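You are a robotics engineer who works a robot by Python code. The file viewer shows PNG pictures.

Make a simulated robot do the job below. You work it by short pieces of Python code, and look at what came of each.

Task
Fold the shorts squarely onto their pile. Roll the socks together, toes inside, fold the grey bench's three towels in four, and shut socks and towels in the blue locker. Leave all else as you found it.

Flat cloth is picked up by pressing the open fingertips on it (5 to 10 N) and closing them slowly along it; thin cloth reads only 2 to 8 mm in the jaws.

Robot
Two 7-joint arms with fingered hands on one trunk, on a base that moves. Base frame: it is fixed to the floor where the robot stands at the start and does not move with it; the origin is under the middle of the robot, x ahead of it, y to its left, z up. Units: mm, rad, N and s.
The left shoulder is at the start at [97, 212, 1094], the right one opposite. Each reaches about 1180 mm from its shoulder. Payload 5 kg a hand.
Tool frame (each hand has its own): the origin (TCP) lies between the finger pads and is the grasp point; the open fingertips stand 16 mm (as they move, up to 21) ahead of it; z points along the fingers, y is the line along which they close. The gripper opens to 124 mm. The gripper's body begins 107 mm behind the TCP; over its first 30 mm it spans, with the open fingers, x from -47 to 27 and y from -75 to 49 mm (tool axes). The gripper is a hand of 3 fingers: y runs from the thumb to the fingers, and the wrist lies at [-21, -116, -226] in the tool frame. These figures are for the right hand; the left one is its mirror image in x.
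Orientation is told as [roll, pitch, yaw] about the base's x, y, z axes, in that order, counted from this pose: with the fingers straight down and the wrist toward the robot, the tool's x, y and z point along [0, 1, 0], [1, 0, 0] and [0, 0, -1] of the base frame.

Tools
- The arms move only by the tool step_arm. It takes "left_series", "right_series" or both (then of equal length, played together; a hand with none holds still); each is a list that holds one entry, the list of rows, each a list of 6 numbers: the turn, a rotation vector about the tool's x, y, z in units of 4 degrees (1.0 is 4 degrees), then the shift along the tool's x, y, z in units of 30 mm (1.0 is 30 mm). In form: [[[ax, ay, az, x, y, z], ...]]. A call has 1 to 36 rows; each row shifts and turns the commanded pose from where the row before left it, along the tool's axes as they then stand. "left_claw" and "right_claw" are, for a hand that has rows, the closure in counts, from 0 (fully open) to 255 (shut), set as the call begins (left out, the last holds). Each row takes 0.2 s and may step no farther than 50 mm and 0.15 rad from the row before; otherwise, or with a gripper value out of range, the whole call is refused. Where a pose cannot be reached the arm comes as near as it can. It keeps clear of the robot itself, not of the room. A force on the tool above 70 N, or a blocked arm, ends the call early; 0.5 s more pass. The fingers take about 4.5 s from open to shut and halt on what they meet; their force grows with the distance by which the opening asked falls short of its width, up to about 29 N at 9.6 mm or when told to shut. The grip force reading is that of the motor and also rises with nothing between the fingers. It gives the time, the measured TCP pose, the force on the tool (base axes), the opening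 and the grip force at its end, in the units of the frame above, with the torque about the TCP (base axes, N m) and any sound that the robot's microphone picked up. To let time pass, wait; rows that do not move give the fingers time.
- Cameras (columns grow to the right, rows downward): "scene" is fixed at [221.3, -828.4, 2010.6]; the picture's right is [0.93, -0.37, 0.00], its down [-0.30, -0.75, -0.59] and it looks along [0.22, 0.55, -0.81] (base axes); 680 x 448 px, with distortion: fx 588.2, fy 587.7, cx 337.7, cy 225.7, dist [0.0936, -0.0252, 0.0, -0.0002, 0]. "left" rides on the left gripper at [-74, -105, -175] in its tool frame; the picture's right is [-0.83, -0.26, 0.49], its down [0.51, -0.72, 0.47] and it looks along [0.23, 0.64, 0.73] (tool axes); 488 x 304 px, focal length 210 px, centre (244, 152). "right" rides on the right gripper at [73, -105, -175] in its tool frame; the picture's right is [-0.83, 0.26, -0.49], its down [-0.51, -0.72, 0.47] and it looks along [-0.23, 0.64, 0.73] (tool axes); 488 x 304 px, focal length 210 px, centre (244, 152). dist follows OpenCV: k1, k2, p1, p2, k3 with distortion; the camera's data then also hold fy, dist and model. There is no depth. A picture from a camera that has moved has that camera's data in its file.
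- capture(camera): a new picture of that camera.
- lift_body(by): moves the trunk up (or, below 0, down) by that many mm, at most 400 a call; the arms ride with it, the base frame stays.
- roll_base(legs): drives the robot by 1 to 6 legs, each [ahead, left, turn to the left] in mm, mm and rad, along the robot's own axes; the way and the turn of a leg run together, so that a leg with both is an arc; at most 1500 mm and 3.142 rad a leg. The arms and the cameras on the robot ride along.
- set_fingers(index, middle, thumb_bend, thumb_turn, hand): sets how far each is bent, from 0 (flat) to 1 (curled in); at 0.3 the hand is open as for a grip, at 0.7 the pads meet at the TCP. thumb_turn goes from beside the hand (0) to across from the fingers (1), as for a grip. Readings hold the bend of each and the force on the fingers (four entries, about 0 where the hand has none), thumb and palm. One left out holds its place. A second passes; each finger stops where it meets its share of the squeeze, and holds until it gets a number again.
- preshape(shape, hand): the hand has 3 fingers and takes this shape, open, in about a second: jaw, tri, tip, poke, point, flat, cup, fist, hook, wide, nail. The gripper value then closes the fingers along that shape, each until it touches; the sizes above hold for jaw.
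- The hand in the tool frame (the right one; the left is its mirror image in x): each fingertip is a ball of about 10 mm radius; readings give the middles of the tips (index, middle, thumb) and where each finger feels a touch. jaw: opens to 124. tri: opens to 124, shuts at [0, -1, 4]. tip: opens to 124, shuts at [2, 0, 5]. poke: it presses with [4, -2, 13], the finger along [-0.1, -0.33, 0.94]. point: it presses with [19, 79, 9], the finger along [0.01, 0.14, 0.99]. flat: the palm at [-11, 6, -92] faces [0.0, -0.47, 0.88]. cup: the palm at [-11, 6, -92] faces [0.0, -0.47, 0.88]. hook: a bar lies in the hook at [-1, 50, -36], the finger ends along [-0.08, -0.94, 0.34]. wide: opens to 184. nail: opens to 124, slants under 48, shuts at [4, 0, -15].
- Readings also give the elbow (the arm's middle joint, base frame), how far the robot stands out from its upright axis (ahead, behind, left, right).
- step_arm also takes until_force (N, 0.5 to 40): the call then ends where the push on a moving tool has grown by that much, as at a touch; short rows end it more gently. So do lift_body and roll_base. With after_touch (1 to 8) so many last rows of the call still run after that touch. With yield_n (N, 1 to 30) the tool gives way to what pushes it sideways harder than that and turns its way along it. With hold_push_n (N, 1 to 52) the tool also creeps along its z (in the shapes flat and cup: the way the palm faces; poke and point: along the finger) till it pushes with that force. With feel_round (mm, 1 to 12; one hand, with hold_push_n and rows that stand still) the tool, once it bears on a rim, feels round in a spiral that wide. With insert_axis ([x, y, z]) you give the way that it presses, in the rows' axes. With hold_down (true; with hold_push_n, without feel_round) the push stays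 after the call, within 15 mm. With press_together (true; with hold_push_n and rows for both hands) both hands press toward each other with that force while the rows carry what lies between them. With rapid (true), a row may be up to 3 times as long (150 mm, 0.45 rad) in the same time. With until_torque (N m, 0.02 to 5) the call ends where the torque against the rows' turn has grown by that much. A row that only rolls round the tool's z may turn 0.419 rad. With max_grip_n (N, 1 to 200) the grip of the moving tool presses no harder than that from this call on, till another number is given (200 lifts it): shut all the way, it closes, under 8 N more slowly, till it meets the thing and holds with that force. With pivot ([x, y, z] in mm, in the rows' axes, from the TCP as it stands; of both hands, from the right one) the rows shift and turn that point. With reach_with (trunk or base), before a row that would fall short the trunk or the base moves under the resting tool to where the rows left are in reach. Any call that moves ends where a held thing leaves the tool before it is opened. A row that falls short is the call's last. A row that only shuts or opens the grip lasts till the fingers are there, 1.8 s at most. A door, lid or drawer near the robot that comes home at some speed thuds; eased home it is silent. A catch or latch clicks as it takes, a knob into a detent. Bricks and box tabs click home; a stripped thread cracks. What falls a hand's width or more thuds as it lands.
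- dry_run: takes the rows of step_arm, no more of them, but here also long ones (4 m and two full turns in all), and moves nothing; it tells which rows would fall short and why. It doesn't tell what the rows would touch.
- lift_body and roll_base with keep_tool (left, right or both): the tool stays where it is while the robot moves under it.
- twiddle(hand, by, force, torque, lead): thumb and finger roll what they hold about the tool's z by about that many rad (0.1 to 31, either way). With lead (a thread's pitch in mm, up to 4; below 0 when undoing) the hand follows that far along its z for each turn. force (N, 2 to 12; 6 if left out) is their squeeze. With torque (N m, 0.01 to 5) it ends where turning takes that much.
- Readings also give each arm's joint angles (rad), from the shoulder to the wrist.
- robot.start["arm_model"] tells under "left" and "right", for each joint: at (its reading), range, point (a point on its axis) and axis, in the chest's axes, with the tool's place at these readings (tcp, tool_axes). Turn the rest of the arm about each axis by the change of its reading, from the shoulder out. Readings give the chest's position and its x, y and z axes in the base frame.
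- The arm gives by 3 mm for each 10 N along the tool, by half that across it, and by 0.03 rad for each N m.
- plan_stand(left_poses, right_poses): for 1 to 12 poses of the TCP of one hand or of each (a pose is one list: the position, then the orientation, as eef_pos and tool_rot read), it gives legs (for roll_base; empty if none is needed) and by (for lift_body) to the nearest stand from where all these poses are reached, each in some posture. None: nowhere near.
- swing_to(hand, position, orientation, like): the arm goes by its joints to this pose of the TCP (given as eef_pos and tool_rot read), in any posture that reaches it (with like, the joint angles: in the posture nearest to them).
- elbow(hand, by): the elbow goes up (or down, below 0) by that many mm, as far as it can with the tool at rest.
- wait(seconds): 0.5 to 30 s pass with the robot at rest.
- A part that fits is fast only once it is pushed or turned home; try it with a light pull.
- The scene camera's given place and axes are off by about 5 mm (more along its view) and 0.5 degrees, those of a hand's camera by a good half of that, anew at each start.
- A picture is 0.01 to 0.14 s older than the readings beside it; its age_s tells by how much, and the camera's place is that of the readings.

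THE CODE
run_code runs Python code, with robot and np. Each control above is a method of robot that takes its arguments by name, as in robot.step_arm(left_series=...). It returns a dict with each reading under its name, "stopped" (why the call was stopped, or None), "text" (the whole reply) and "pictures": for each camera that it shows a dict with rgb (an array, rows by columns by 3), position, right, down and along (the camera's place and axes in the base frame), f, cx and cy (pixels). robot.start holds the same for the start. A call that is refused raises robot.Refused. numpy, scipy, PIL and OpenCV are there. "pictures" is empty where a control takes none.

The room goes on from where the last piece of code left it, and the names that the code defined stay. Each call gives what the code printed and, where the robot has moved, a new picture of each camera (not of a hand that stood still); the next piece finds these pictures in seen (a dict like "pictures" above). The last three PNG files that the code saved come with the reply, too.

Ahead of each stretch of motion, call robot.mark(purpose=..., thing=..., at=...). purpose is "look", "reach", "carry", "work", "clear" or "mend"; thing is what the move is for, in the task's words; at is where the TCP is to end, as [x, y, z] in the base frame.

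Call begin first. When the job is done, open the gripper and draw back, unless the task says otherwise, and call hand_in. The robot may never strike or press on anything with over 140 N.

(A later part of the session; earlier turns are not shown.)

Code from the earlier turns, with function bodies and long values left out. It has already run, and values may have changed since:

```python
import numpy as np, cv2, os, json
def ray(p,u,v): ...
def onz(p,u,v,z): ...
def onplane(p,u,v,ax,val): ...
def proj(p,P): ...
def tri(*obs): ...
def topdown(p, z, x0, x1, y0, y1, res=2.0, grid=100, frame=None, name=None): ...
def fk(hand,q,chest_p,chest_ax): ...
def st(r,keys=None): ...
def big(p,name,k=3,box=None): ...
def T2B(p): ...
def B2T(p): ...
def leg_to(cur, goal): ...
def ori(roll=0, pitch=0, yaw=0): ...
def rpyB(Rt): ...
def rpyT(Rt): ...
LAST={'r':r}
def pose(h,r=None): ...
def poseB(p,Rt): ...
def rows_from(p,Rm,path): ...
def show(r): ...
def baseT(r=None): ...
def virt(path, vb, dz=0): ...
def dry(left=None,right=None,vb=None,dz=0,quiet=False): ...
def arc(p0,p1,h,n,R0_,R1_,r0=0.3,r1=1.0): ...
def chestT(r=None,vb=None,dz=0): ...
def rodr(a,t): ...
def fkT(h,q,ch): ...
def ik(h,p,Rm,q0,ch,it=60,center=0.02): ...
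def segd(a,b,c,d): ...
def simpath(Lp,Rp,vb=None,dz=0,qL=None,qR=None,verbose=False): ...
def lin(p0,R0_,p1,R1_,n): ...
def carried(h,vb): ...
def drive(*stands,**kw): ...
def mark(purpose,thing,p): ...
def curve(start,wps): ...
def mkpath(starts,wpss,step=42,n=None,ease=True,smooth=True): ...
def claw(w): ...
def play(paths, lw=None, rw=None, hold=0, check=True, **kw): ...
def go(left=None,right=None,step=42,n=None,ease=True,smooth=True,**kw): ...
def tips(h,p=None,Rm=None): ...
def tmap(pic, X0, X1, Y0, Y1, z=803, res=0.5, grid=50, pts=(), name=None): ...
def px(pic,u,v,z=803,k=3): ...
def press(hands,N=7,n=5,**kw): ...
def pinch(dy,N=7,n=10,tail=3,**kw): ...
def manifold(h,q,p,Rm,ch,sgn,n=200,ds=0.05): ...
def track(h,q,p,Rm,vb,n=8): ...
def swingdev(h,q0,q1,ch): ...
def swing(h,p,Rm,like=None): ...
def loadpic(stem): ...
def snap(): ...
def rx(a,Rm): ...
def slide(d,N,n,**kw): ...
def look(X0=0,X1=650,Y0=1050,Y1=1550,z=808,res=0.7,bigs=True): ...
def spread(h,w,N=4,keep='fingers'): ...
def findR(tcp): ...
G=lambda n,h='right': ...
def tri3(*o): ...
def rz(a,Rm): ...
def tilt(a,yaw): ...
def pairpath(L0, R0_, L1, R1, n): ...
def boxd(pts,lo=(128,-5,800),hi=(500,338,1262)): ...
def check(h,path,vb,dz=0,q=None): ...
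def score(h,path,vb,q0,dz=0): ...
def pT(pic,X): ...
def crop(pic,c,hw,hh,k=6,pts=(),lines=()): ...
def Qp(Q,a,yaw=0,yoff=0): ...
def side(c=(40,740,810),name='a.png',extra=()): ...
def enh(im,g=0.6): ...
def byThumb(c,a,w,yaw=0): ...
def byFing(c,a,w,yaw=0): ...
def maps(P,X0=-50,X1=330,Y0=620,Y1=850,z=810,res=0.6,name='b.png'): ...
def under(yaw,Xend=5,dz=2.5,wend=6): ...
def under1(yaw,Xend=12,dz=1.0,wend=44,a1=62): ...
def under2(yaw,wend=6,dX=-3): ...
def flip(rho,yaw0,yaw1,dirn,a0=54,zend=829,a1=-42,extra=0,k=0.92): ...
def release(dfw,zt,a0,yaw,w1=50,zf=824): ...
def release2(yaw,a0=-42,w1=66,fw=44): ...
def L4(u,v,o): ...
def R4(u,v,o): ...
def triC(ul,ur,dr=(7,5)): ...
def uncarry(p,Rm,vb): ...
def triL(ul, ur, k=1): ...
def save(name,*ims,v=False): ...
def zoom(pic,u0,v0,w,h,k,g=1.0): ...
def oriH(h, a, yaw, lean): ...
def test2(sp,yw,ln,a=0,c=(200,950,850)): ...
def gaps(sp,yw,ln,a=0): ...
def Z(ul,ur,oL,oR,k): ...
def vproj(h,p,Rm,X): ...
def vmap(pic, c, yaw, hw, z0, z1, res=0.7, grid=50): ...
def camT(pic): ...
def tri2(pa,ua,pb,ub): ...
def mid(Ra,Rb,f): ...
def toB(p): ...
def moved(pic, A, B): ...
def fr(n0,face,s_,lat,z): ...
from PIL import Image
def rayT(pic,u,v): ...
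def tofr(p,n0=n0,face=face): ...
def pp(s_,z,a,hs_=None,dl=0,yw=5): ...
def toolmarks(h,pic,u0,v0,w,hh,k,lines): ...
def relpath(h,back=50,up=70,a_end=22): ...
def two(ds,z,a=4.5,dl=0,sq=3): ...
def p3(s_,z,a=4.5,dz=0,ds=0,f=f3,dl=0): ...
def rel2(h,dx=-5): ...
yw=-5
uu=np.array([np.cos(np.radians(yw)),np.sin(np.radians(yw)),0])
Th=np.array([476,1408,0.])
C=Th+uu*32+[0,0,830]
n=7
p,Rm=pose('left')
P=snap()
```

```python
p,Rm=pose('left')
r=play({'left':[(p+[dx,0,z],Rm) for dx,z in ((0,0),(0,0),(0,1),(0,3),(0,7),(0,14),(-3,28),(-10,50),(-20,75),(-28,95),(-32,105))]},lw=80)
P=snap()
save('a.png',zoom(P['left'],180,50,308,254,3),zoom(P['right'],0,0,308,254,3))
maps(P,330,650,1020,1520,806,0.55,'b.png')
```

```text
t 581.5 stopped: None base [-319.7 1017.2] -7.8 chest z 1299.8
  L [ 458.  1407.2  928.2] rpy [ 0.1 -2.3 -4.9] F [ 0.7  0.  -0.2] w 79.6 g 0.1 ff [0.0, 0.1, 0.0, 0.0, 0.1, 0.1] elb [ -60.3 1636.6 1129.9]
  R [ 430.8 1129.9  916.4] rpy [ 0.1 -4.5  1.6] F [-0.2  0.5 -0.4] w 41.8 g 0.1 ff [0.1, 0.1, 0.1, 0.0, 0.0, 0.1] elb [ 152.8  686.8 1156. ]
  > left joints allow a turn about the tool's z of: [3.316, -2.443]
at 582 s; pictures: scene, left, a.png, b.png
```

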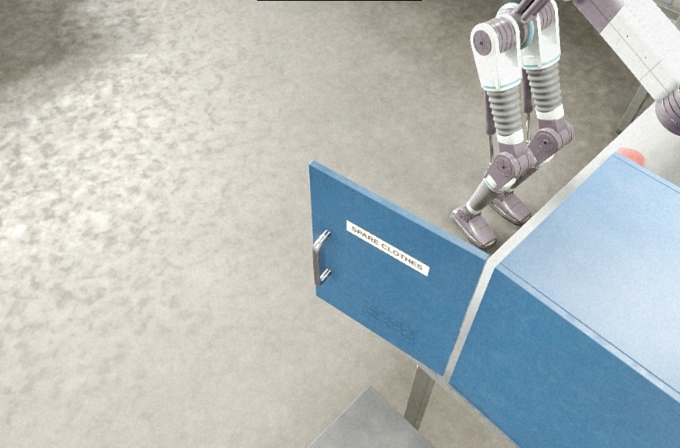

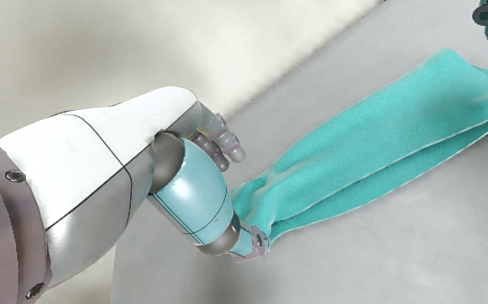

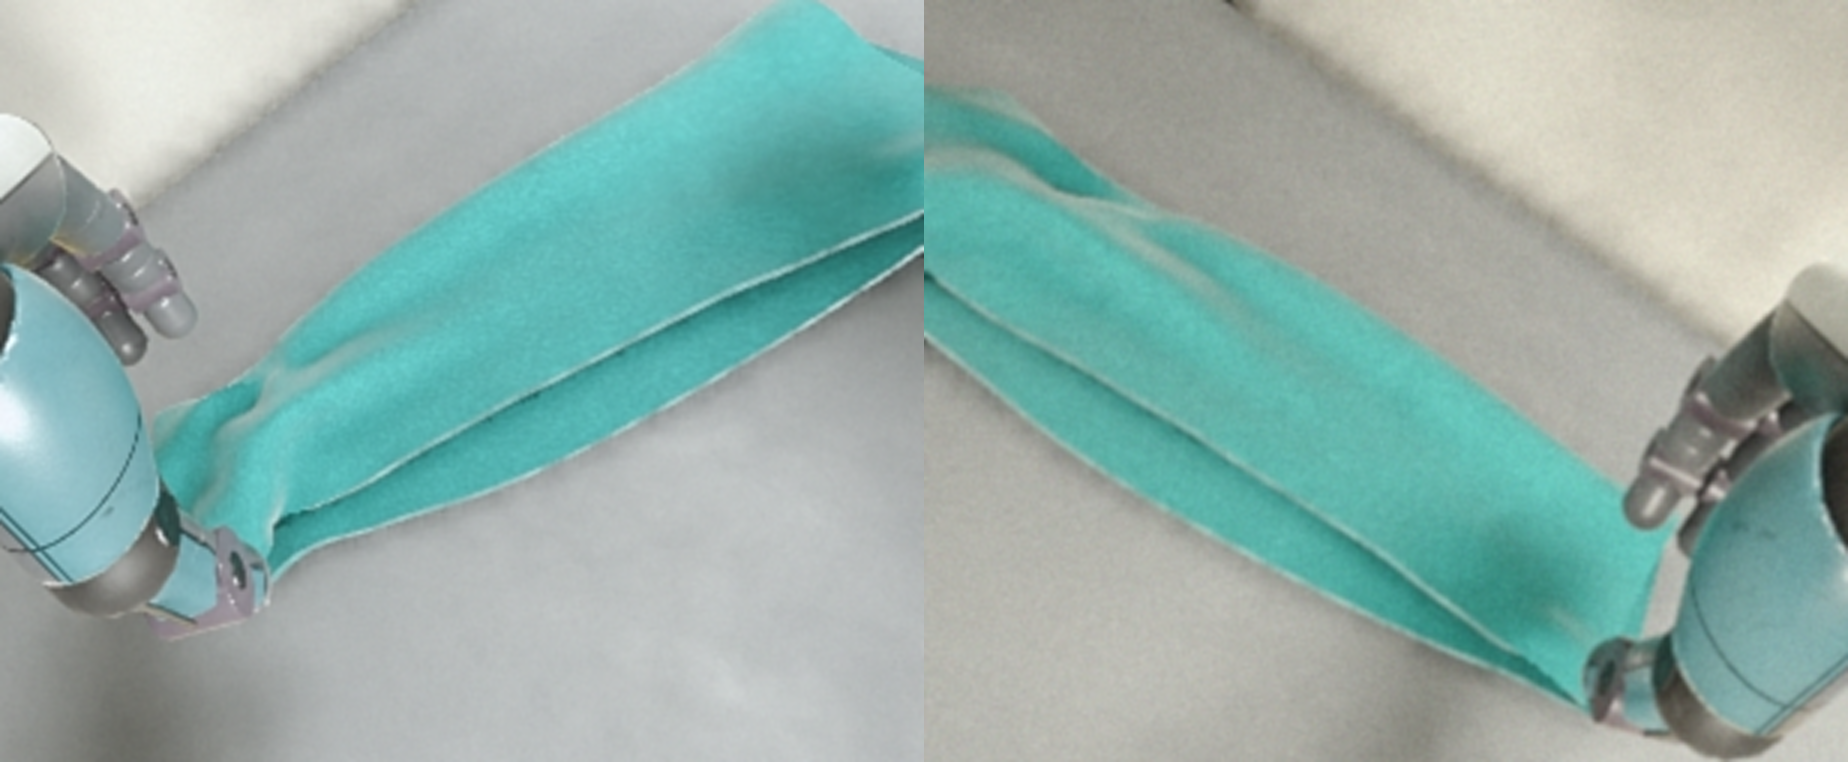

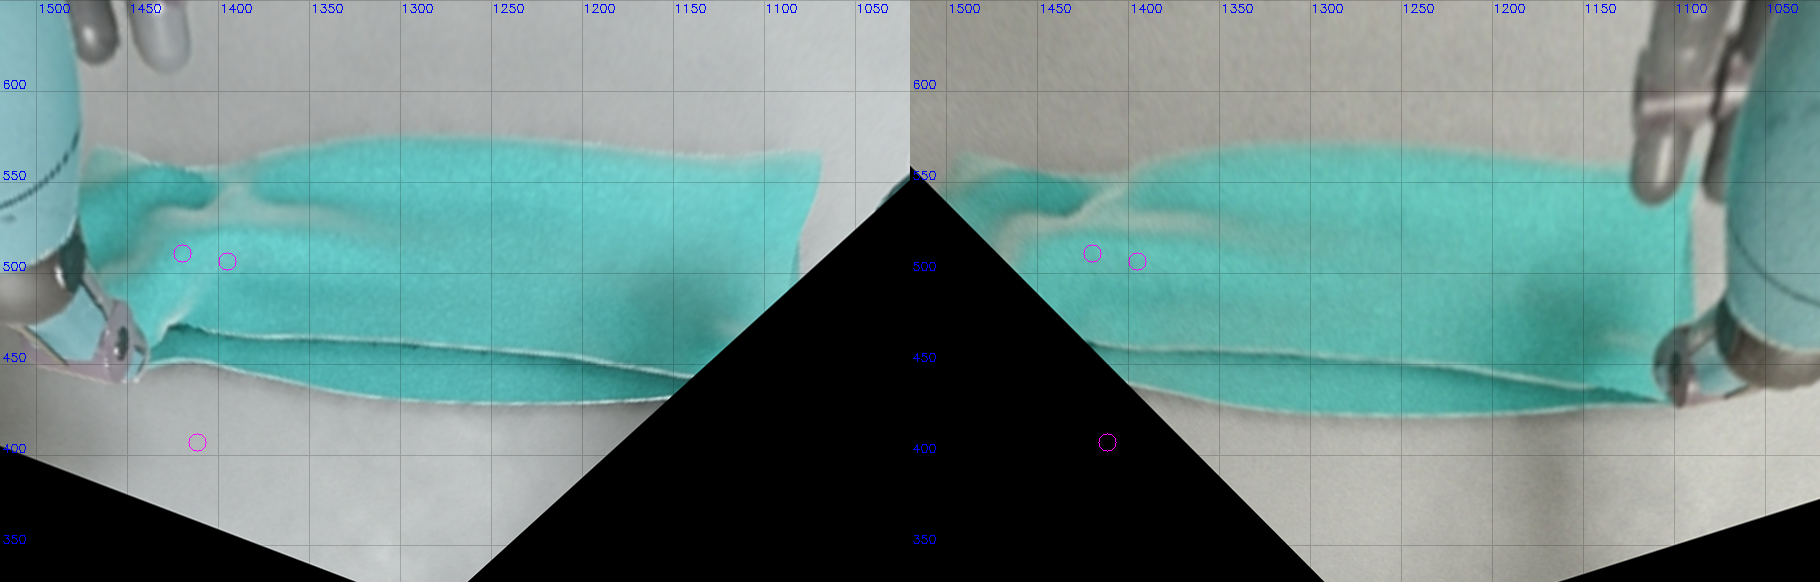

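```python
yw=10;uu=np.array([np.cos(np.radians(yw)),np.sin(np.radians(yw)),0])
Th=np.array([473,1400,0.]);C=Th+uu*33.5+[0,0,830]
mark('mend','teal towel',C)
r=go(left=[(C+[0,0,40],tilt(2,yw)),(C,tilt(2,yw))],lw=47,step=16,hold=1)
r=press(['left'],N=7,n=6)
print(tips('left').round(1),LAST['r']['left_bend'])
P=snap();save('c.png',zoom(P['left'],180,50,308,254,3),zoom(P['right'],0,0,308,254,3))
r=show(robot.set_fingers(hand='left',thumb_bend=0.34))
print(tips('left').round(1),LAST['r']['left_bend'])
P=snap()
save('a.png',zoom(P['left'],180,50,308,254,3),zoom(P['right'],0,0,308,254,3))
maps(P,330,650,1020,1520,806,0.55,'b.png')
```

```text
t 583.9 stopped: None base [-319.7 1017.2] -7.8 chest z 1300.0
  L [ 506.1 1406.   829.4] rpy [-0.2 -1.8  9.9] F [ 0.8  0.2 -0.3] w 46.8 g 0.0 ff [0.1, 0.1, 0.0, 0.0, 0.1, 0.0] elb [ -25.1 1583.1 1059.1]
  R [ 431.  1130.   916.5] rpy [ 0.1 -4.5  1.6] F [ 0.1  0.5 -0.6] w 41.8 g 0.0 ff [0.1, 0.0, 0.0, 0.1, 0.0, 0.0] elb [ 152.8  686.8 1156. ]
  > left joints allow a turn about the tool's z of: [3.316, -2.443]
t 585.5 stopped: None base [-319.7 1017.2] -7.8 chest z 1300.0
  L [ 506.6 1406.3  820.4] rpy [-0.2 -1.8  9.9] F [0.2 0.1 6. ] w 48.8 g 0.1 ff [0.0, 0.0, 0.1, 0.0, 0.0, 0.0] elb [ -25.4 1580.1 1054.9]
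  R [ 430.2 1129.8  916.5] rpy [ 0.1 -4.5  1.6] F [ 0.2  0.5 -0.6] w 41.8 g 0.0 ff [0.1, 0.0, 0.0, 0.0, 0.1, 0.1] elb [ 152.8  686.8 1156. ]
  > left joints allow a turn about the tool's z of: [3.316, -1.571]
[[ 540.6 1402.6  817.6]
 [ 536.1 1426.6  816.6]
 [ 473.2 1399.1  816.1]] [0.55, 0.55, 0.54, 1.0]
t 586.4 stopped: None base [-319.6 1017.3] -7.8 chest z 1300.0
  L [ 507.2 1406.3  820.5] rpy [-0.1 -1.6  9.9] F [2.2 0.1 6.3] w 78.6 g 0.1 ff [0.0, 0.0, 0.0, 0.1, 0.1, 0.1] elb [ -24.3 1579.6 1055. ]
  R [ 430.5 1129.7  916.5] rpy [ 0.1 -4.5  1.6] F [ 0.1  0.2 -0.6] w 41.8 g 0.0 ff [0.0, 0.1, 0.0, 0.0, 0.0, 0.1] elb [ 152.8  686.8 1156. ]
[[ 541.  1403.4  817.6]
 [ 536.4 1426.6  817.4]
 [ 447.1 1400.8  814.5]] [0.56, 0.56, 0.35, 1.0]
at 586 s; pictures: scene, left, c.png, a.png, b.png
```

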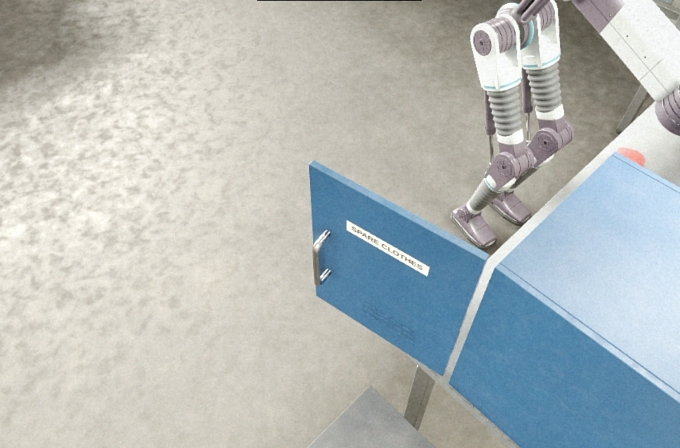

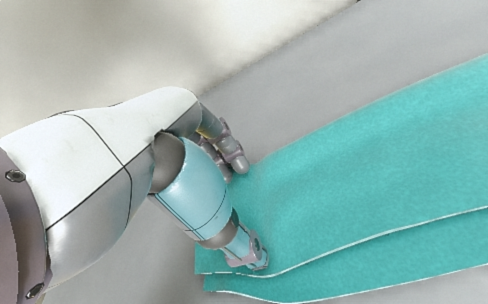

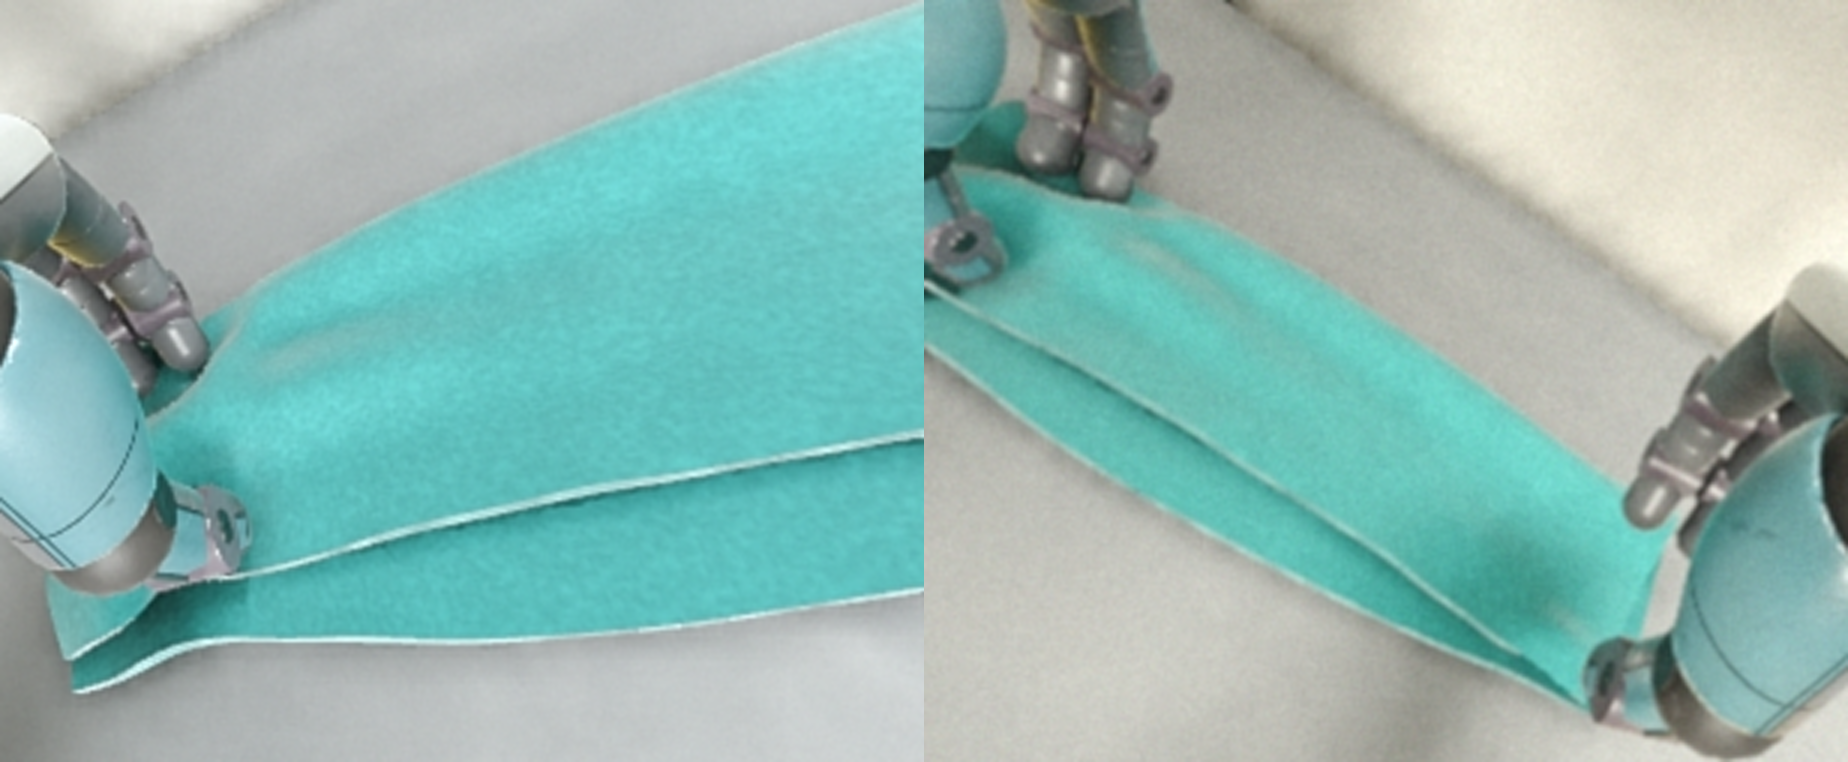

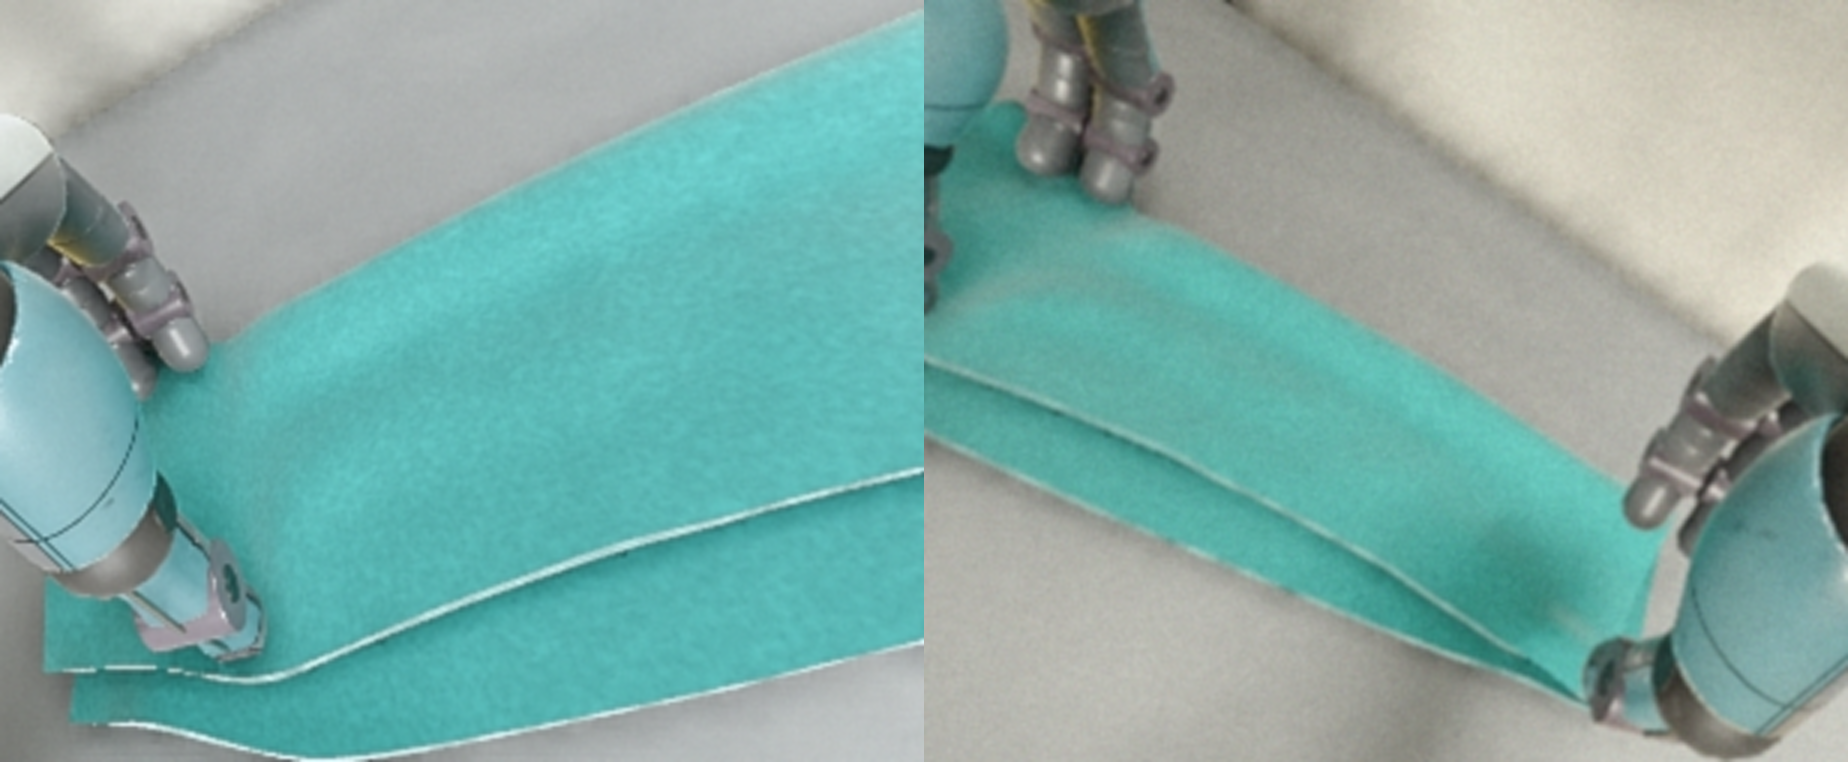

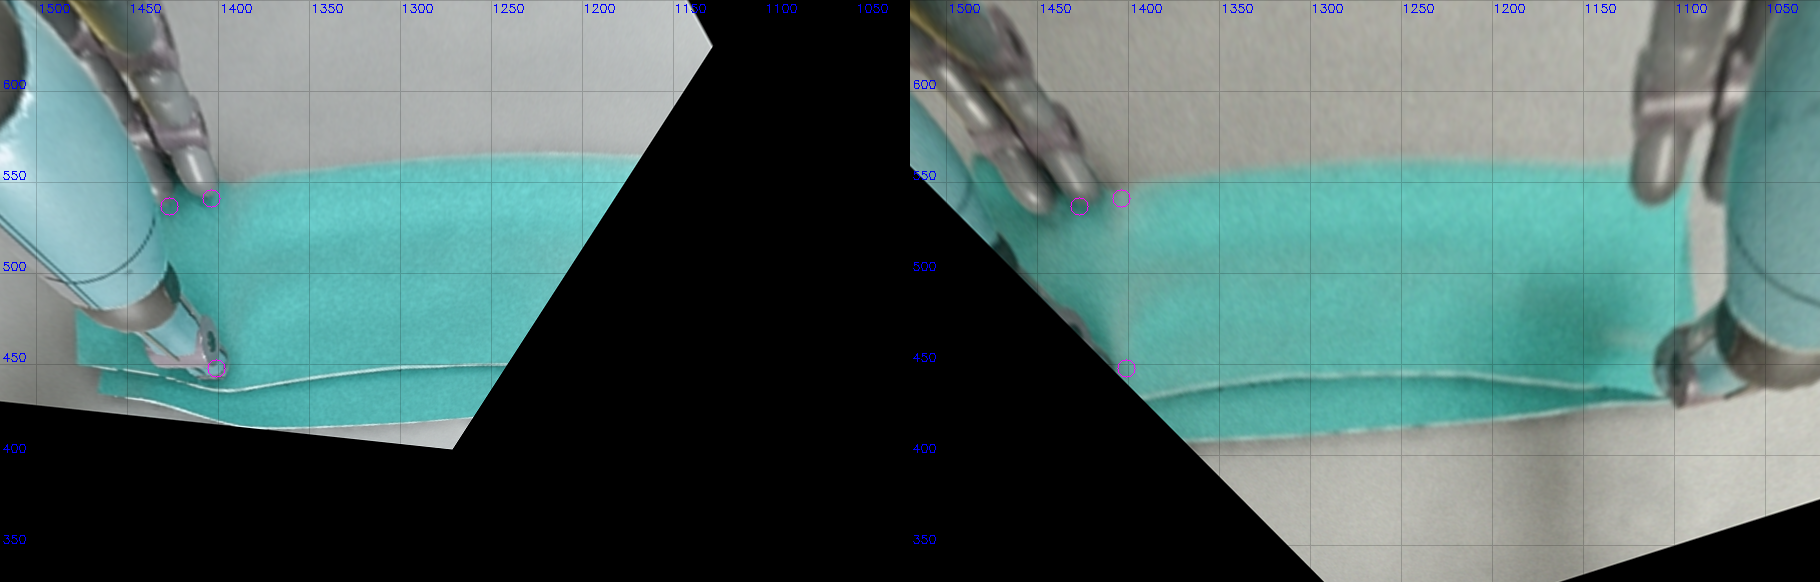

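```python
pl0=pose('left')
A=[(pl0[0]+[0,0,40],pl0[1]),((470,1330,930),tilt(3,-35)),((480,1190,915),tilt(2,-85))]
pa=mkpath([pl0],[A],step=35)[0]
B=[((492,1108,822),tilt(0,-90)),((492,1170,925),tilt(10,-90)),((492,1270,935),tilt(20,-90)),((492,1370,890),tilt(30,-90)),((492,1440,845),tilt(38,-90))]
pb=mkpath([pa[-1]],[B],step=40)[0]
check('left',pa[::3]+pb[::2]+[pb[-1]],baseT())
```

```text
l [ 507.2 1406.3  840.7] [1.31, 1.16, -1.21, 1.62, 0.74, -0.91, 1.02] err 0 0.0 elb [   6.9 1615.2 1169.2] locker 954
   l [ 494.8 1389.5  902.2] [1.36, 1.23, -1.18, 1.69, 0.99, -0.82, 0.61] err 0 0.0 elb [ -11.  1633.  1197.4] locker 954
   l [ 471.1 1340.3  929.1] [1.38, 1.24, -1.16, 1.72, 1.32, -0.77, 0.08] err 0 0.0 elb [ -12.5 1635.3 1203.8] locker 954
   l [ 470.5 1286.9  929.3] [1.37, 1.14, -1.1, 1.62, 1.63, -0.88, -0.47] err 0 0.0 elb [  21.8 1609.  1180.2] locker 954
   l [ 475.5 1220.   921.8] [1.38, 0.96, -1.03, 1.48, 1.76, -1.11, -0.87] err 0 0.0 elb [  75.  1555.  1145.8] locker 954
   l [ 481.7 1175.9  897.7] [1.37, 0.84, -1.01, 1.39, 1.75, -1.2, -1.02] err 0 0.0 elb [ 104.2 1512.4 1121.1] locker 954
   l [ 488.5 1128.1  842.7] [1.34, 0.73, -1.02, 1.31, 1.68, -1.18, -1.05] err 0 0.0 elb [ 121.1 1469.1 1089.7] locker 910
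   l [ 492. 1108.  822.] [1.33, 0.67, -1.02, 1.25, 1.64, -1.2, -1.09] err 0 0.0 elb [ 130.2 1444.8 1077.7] locker 886
   l [ 492.  1126.7  866.7] [1.32, 0.72, -0.93, 1.29, 1.72, -1.24, -1.12] err 0 0.0 elb [ 120.3 1465.5 1084.1] locker 923
   l [ 492.  1166.6  923.7] [1.31, 0.78, -0.84, 1.31, 1.81, -1.31, -1.15] err 0 0.0 elb [ 107.2 1493.  1096.7] locker 954
   l [ 492.  1220.2  932.5] [1.25, 0.82, -0.72, 1.26, 1.9, -1.37, -1.27] err 0 0.0 elb [  87.6 1510.9 1089.5] locker 954
   l [ 492.  1280.9  934.1] [1.19, 0.83, -0.6, 1.15, 1.98, -1.47, -1.39] err 0 0.0 elb [  73.5 1520.3 1081.5] locker 954
   l [ 492.  1334.9  911. ] [1.16, 0.81, -0.5, 0.98, 2.02, -1.58, -1.54] err 0 0.0 elb [  70.9 1514.7 1070.1] locker 954
   l [ 492.  1386.3  880.8] [1.2, 0.76, -0.44, 0.72, 2.02, -1.71, -1.71] err 0 0.0 elb [  87.2 1496.8 1070.1] locker 954
   l [ 492.  1430.5  851.9] [1.4, 0.66, -0.39, 0.2, 1.85, -1.9, -2.0] err 4 0.01 elb [ 146.4 1450.9 1115.9] locker 954
   l [ 492. 1440.  845.] [1.3, 0.67, -0.2, 0.33, 1.77, -1.92, -1.92] err 18 0.01 elb [ 123.8 1465.1 1089.6] locker 954
at 586 s; pictures: none, as the robot has not moved
```

```python
q0=np.array(LAST['r']['left_joint angles'])
for vb in [(-320,1200,-15),(-320,1300,-20),(-320,1400,-20),(-320,1300,-35),(-320,1400,-35),(-320,1500,-35)]:
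    print(vb); check('left',[pb[2],pb[len(pb)//2],pb[-1]],np.array(vb,float))
```

```text
(-320, 1200, -15)
   l [ 488.5 1128.1  842.7] [1.47, 0.69, -1.26, 1.35, 1.67, -0.98, -0.81] err 0 0.0 elb [ 200.1 1566.1 1118.3] locker 910
   l [ 492.  1220.2  932.5] [1.32, 0.85, -0.93, 1.42, 1.92, -1.08, -1.06] err 0 0.0 elb [ 151.  1646.5 1109.3] locker 1054
   l [ 492. 1440.  845.] [0.93, 0.81, -0.34, 0.97, 2.18, -1.5, -1.66] err 0 0.0 elb [  75.6 1661.9 1019.9] locker 1106
(-320, 1300, -20)
   l [ 488.5 1128.1  842.7] [1.48, 0.64, -1.28, 1.32, 1.61, -0.93, -0.69] err 0 0.0 elb [ 236.7 1597.5 1118.6] locker 910
   l [ 492.  1220.2  932.5] [1.33, 0.84, -0.97, 1.46, 1.85, -0.99, -0.93] err 0 0.0 elb [ 192.2 1696.7 1109.4] locker 1054
   l [ 492. 1440.  845.] [0.8, 0.82, -0.28, 1.16, 2.17, -1.33, -1.57] err 0 0.0 elb [  79.5 1745.2 1001.5] locker 1187
(-320, 1400, -20)
   l [ 488.5 1128.1  842.7] [1.52, 0.45, -1.29, 1.17, 1.56, -0.93, -0.64] err 0 0.0 elb [ 250.1 1607.9 1114.6] locker 910
   l [ 492.  1220.2  932.5] [1.39, 0.68, -1.02, 1.39, 1.74, -0.95, -0.83] err 0 0.0 elb [ 220.4 1723.5 1099.4] locker 1054
   l [ 492. 1440.  845.] [0.85, 0.74, -0.35, 1.24, 2.1, -1.2, -1.49] err 0 0.0 elb [  93.3 1807.6  983.6] locker 1284
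(-320, 1300, -35)
   l [ 488.5 1128.1  842.7] [1.39, 1.01, -1.24, 1.51, 1.66, -0.82, -0.62] err 0 0.0 elb [ 271.7 1615.7 1151.3] locker 910
   l [ 492.  1220.2  932.5] [1.15, 1.23, -0.91, 1.61, 2.04, -0.81, -0.98] err 0 0.0 elb [ 220.1 1719.3 1173.2] locker 1054
   l [ 492. 1440.  845.] [0.3, 0.94, 0.2, 1.28, 2.26, -1.3, -1.6] err 0 0.0 elb [  82.5 1753.3 1013.8] locker 1139
(-320, 1400, -35)
   l [ 488.5 1128.1  842.7] [1.45, 0.83, -1.26, 1.39, 1.57, -0.84, -0.53] err 0 0.0 elb [ 291.6 1631.  1134.3] locker 910
   l [ 492.  1220.2  932.5] [1.26, 1.06, -0.97, 1.56, 1.86, -0.81, -0.81] err 0 0.0 elb [ 253.1 1749.4 1142.3] locker 1054
   l [ 492. 1440.  845.] [0.41, 0.93, 0.02, 1.37, 2.25, -1.13, -1.53] err 0 0.0 elb [ 103.7 1829.8 1007.2] locker 1236
(-320, 1500, -35)
   l [ 488.5 1128.1  842.7] [1.5, 0.63, -1.27, 1.21, 1.52, -0.86, -0.5] err 0 0.0 elb [ 296.8 1635.5 1124. ] locker 910
   l [ 492.  1220.2  932.5] [1.35, 0.88, -1.01, 1.47, 1.72, -0.82, -0.69] err 0 0.0 elb [ 277.8 1766.8 1120.9] locker 1054
   l [ 492. 1440.  845.] [0.56, 0.86, -0.13, 1.41, 2.15, -1.01, -1.44] err 0 0.0 elb [ 127.9 1885.5  989.2] locker 1332
at 586 s; pictures: none, as the robot has not moved
```

```python
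vb=np.array([-320,1230,-18.])
Lg=uncarry((470,1150,935),tilt(2,-85),vb); Rg_=uncarry((270,975,1010),tilt(15,25),vb)
print(Lg[0],Rg_[0])
pl0=pose('left');pr0=pose('right')
A=[(pl0[0]+[0,0,35],pl0[1]),((485,1300,935),tilt(2,-30)),Lg]
Bq=[(pr0[0]+[-40,-50,25],pr0[1]),((300,930,990),tilt(10,20)),Rg_]
ps=mkpath([pl0,pr0],[A,Bq],step=40)
print(len(ps[0]),[round(np.linalg.norm(a[0]-b[0])) for a,b in zip(*ps)])
check('right',ps[1][::4]+[ps[1][-1]],baseT(),q=LAST['r']['right_joint angles']); check('left',ps[0][::4]+[ps[0][-1]],baseT(),q=LAST['r']['left_joint angles'])
```

```text
[ 472.1 1077.8  935. ] [ 306.1  870.3 1010. ]
16 [315, 340, 369, 392, 409, 420, 424, 421, 412, 400, 384, 364, 341, 314, 289, 276]
   r [ 420.9 1118.3  922.7] [1.65, 0.21, -1.54, 1.68, 0.56, -1.39, 1.36] err 0 0.0 elb [ 146.4  673.2 1148.9] locker 335
   r [ 341.7 1010.3  965.7] [1.65, 0.52, -1.5, 2.05, 0.57, -1.36, 1.28] err 0 0.0 elb [  88.   538.8 1164.4] locker 205
   r [300.  923.6 992.1] [1.61, 0.8, -1.43, 2.23, 0.63, -1.14, 1.04] err 0 0.0 elb [  -1.7  437.2 1177.2] locker 163
   r [ 301.8  879.3 1006.8] [1.58, 0.94, -1.37, 2.22, 0.77, -0.91, 0.77] err 0 0.0 elb [ -56.1  397.  1186.5] locker 189
   r [ 306.1  870.3 1010. ] [1.55, 0.97, -1.33, 2.2, 0.86, -0.82, 0.61] err 0 0.0 elb [ -71.1  389.5 1182.6] locker 194
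   l [ 507.2 1406.3  828.9] [0.88, 0.99, -0.58, 1.61, 0.62, -1.06, 0.77] err 0 0.0 elb [ -23.1 1583.3 1062.4] locker 954
   l [ 500.6 1381.2  898.4] [0.97, 1.08, -0.62, 1.68, 0.88, -1.02, 0.48] err 0 0.0 elb [ -19.7 1604.7 1104.2] locker 954
   l [ 483.8 1288.4  935. ] [1.09, 1.04, -0.69, 1.71, 1.18, -1.02, 0.01] err 0 0.0 elb [   8.6 1591.6 1112.3] locker 954
   l [ 475.1 1163.9  935. ] [1.22, 0.87, -0.8, 1.63, 1.39, -1.12, -0.41] err 0 0.0 elb [  70.9 1530.6 1092.9] locker 944
   l [ 472.1 1077.8  935. ] [1.32, 0.74, -0.88, 1.55, 1.47, -1.19, -0.6] err 0 0.0 elb [ 116.8 1474.3 1088.7] locker 865
at 586 s; pictures: none, as the robot has not moved
```

```python
mark('reach','teal towel',(492,1108,822))
r=play({'left':ps[0],'right':ps[1]},lw=32)
r=drive(vb)
P=snap()
save('a.png',np.array(Image.fromarray(np.hstack([P['left']['rgb'],P['right']['rgb']])).resize((1952,608),Image.LANCZOS)))
maps(P,330,650,1020,1520,806,0.55,'b.png')
```

```text
t 590.1 stopped: None base [-319.7 1017.2] -7.8 chest z 1299.3
  L [ 472.  1077.3  930.1] rpy [  0.5  -1.7 -74.6] F [ 0.6  0.1 -0.3] w 31.8 g 0.1 ff [0.1, 0.0, 0.0, 0.0, 0.0, 0.0] elb [ 111.5 1460.5 1062.1]
  R [ 305.4  870.9 1009.8] rpy [  0.1 -15.1  35.2] F [ 0.1  0.5 -0.4] w 41.8 g 0.1 ff [0.1, 0.0, 0.0, 0.0, 0.0, 0.0] elb [ -60.5  384.3 1238. ]
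  > left joints allow a turn about the tool's z of: [2.443, -2.094]
  > right joints allow a turn about the tool's z of: [2.269, -3.665]
t 592.7 stopped: None base [-321.6 1229.4] -18.3 chest z 1299.5
  L [ 468.4 1140.7  930. ] rpy [  0.4  -1.8 -84.9] F [ 0.5 -0.2 -0.3] w 31.8 g 0.1 ff [0.0, 0.0, 0.0, 0.0, 0.0, 0.0] elb [ 182.9 1583.5 1060.9]
  R [ 268.   967.4 1010. ] rpy [  0.2 -15.2  24.7] F [ 0.2  0.6 -0.7] w 41.8 g 0.0 ff [0.1, 0.0, 0.0, 0.0, 0.0, 0.0] elb [-179.9  556.3 1238.1]
at 593 s; pictures: scene, right, left, a.png, b.png
```

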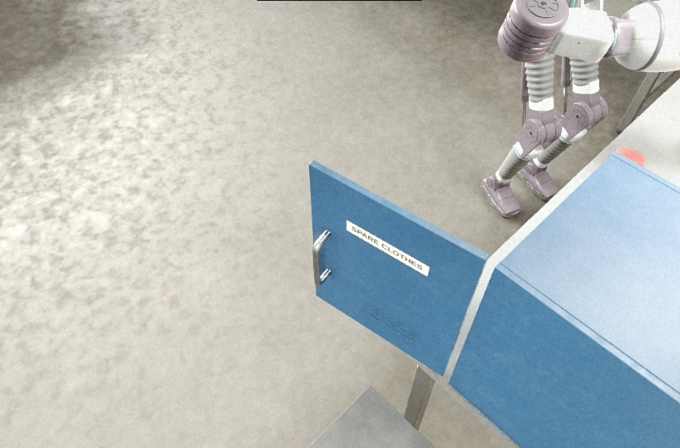

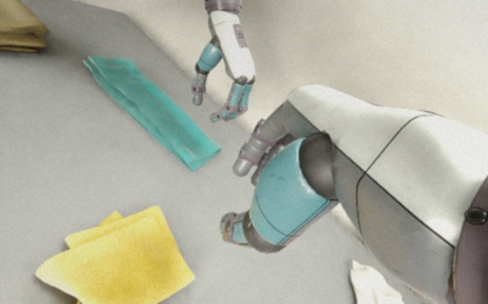

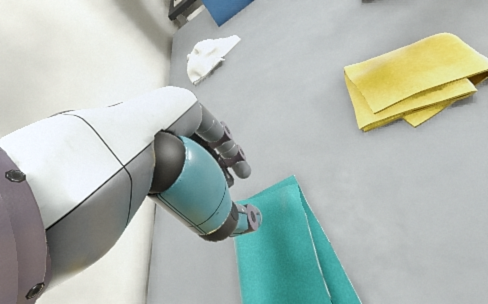

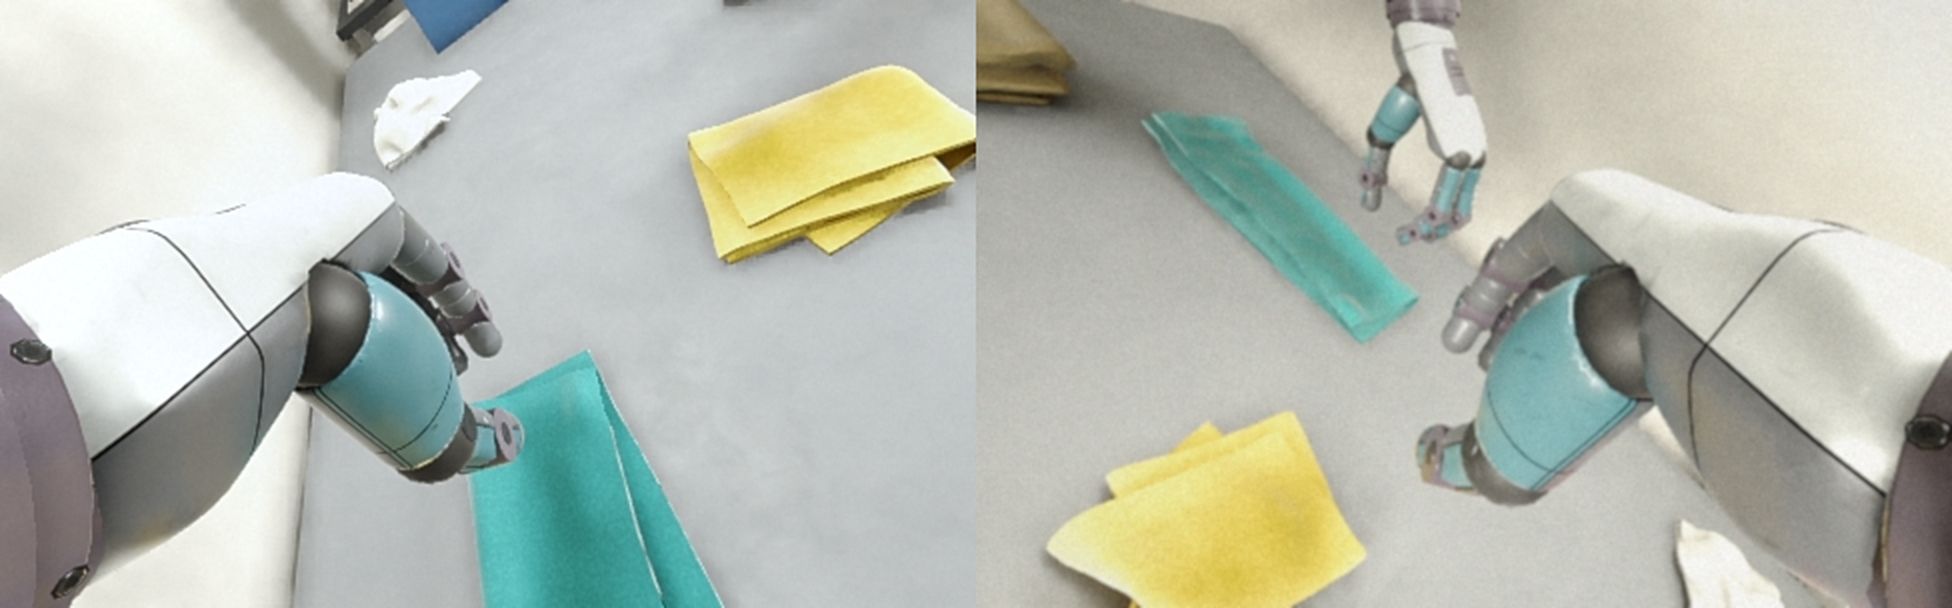

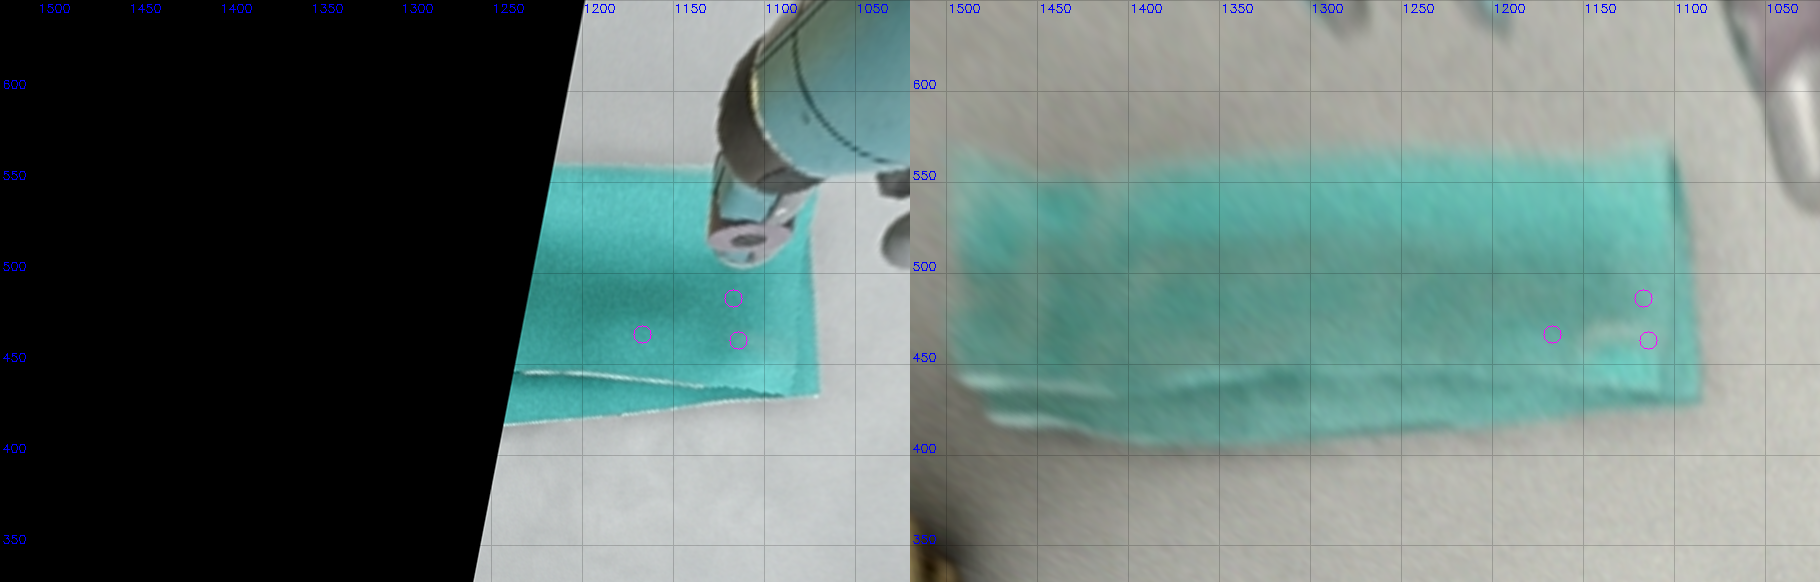

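```python
Rg=tilt(1,-87);G=np.array([492,1109,830.])
r=go(left=[(G+[0,3,30],Rg),(G,Rg)],step=25)
r=press(['left'],N=7,n=5)
print(tips('left').round(1))
r=pinch({'left':-13},N=7,n=5,tail=4,max_grip_n=16)
print(tips('left').round(1),LAST['r']['left_fingertips'])
P=snap();save('c.png',zoom(P['left'],180,100,250,204,4),zoom(P['right'],60,30,200,163,5)[:816])
mark('work','teal towel',(492,1440,845))
p,Rm=pose('left')
r=go(left=[(p+[0,3,20],Rm),((492,1150,890),tilt(5,-88)),((491,1195,925),tilt(12,-88))],step=18)
P=snap()
save('a.png',np.array(Image.fromarray(np.hstack([P['left']['rgb'],P['right']['rgb']])).resize((1952,608),Image.LANCZOS)))
```

```text
t 594.8 stopped: None base [-321.6 1229.8] -18.3 chest z 1299.4
  L [ 492.4 1109.8  829.8] rpy [ -0.2  -1.  -87.1] F [ 0.7 -0.3 -0.3] w 31.8 g 0.0 ff [0.0, 0.0, 0.1, 0.1, 0.0, 0.1] elb [ 182.8 1530.7 1029. ]
  R [ 268.3  968.6 1010.3] rpy [  0.1 -15.1  24.7] F [ 0.3  0.3 -0.4] w 41.8 g 0.0 ff [0.0, 0.1, 0.0, 0.0, 0.0, 0.0] elb [-180.5  556.7 1238.1]
  > left joints allow a turn about the tool's z of: [2.269, -2.443]
t 596.2 stopped: None base [-321.6 1229.8] -18.3 chest z 1299.4
  L [ 492.2 1108.9  820.5] rpy [  0.   -1.  -87.2] F [0.5 0.1 5.1] w 34.8 g 0.1 ff [0.1, 0.0, 0.0, 0.0, 0.1, 0.0] elb [ 181.6 1527.7 1026. ]
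  R [ 267.8  968.5 1010.2] rpy [  0.1 -15.1  24.7] F [ 0.3  0.5 -0.6] w 41.8 g 0.0 ff [0.0, 0.0, 0.0, 0.0, 0.1, 0.1] elb [-180.5  556.7 1238.1]
  > left joints allow a turn about the tool's z of: [2.269, -2.967]
[[ 485.3 1082.2  816. ]
 [ 508.2 1084.1  815.5]
 [ 490.9 1136.   817.8]]
t 598.5 stopped: None base [-321.5 1229.9] -18.3 chest z 1299.6
  L [ 491.4 1120.3  820.7] rpy [  0.   -1.  -87.1] F [ 1.2 -1.7  8.3] w 32.8 g 0.0 ff [0.1, 0.1, 0.0, 0.0, 0.1, 0.0] elb [ 178.7 1536.6 1025.9]
  R [ 267.7  968.8 1010.6] rpy [  0.1 -15.2  24.7] F [ 0.3  0.4 -0.6] w 41.8 g 0.1 ff [0.0, 0.0, 0.0, 0.1, 0.0, 0.0] elb [-180.5  556.7 1238.1]
  > left joints allow a turn about the tool's z of: [2.269, -3.142]
[[ 484.6 1093.5  816.2]
 [ 508.  1095.9  817.6]
 [ 489.8 1148.2  815.5]] [[-8.2, 26.3, 5.0], [15.3, 25.2, 3.6], [-0.2, -28.0, 4.7]]
t 601.7 stopped: None base [-321.6 1229.8] -18.3 chest z 1299.4
  L [ 491.4 1197.3  920.3] rpy [  0.2 -12.1 -87.8] F [0.4 0.1 0. ] w 34.0 g 0.0 ff [0.0, 0.1, 0.0, 0.0, 0.0, 0.0] elb [ 153.3 1616.5 1041.1]
  R [ 268.5  968.9 1010.1] rpy [  0.1 -15.1  24.7] F [ 0.5  0.5 -0.6] w 41.8 g 0.2 ff [0.0, 0.0, 0.0, 0.0, 0.0, 0.0] elb [-179.9  556.2 1238. ]
  > left joints allow a turn about the tool's z of: [2.269, -2.443]
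at 603 s; pictures: scene, left, c.png, a.png
```

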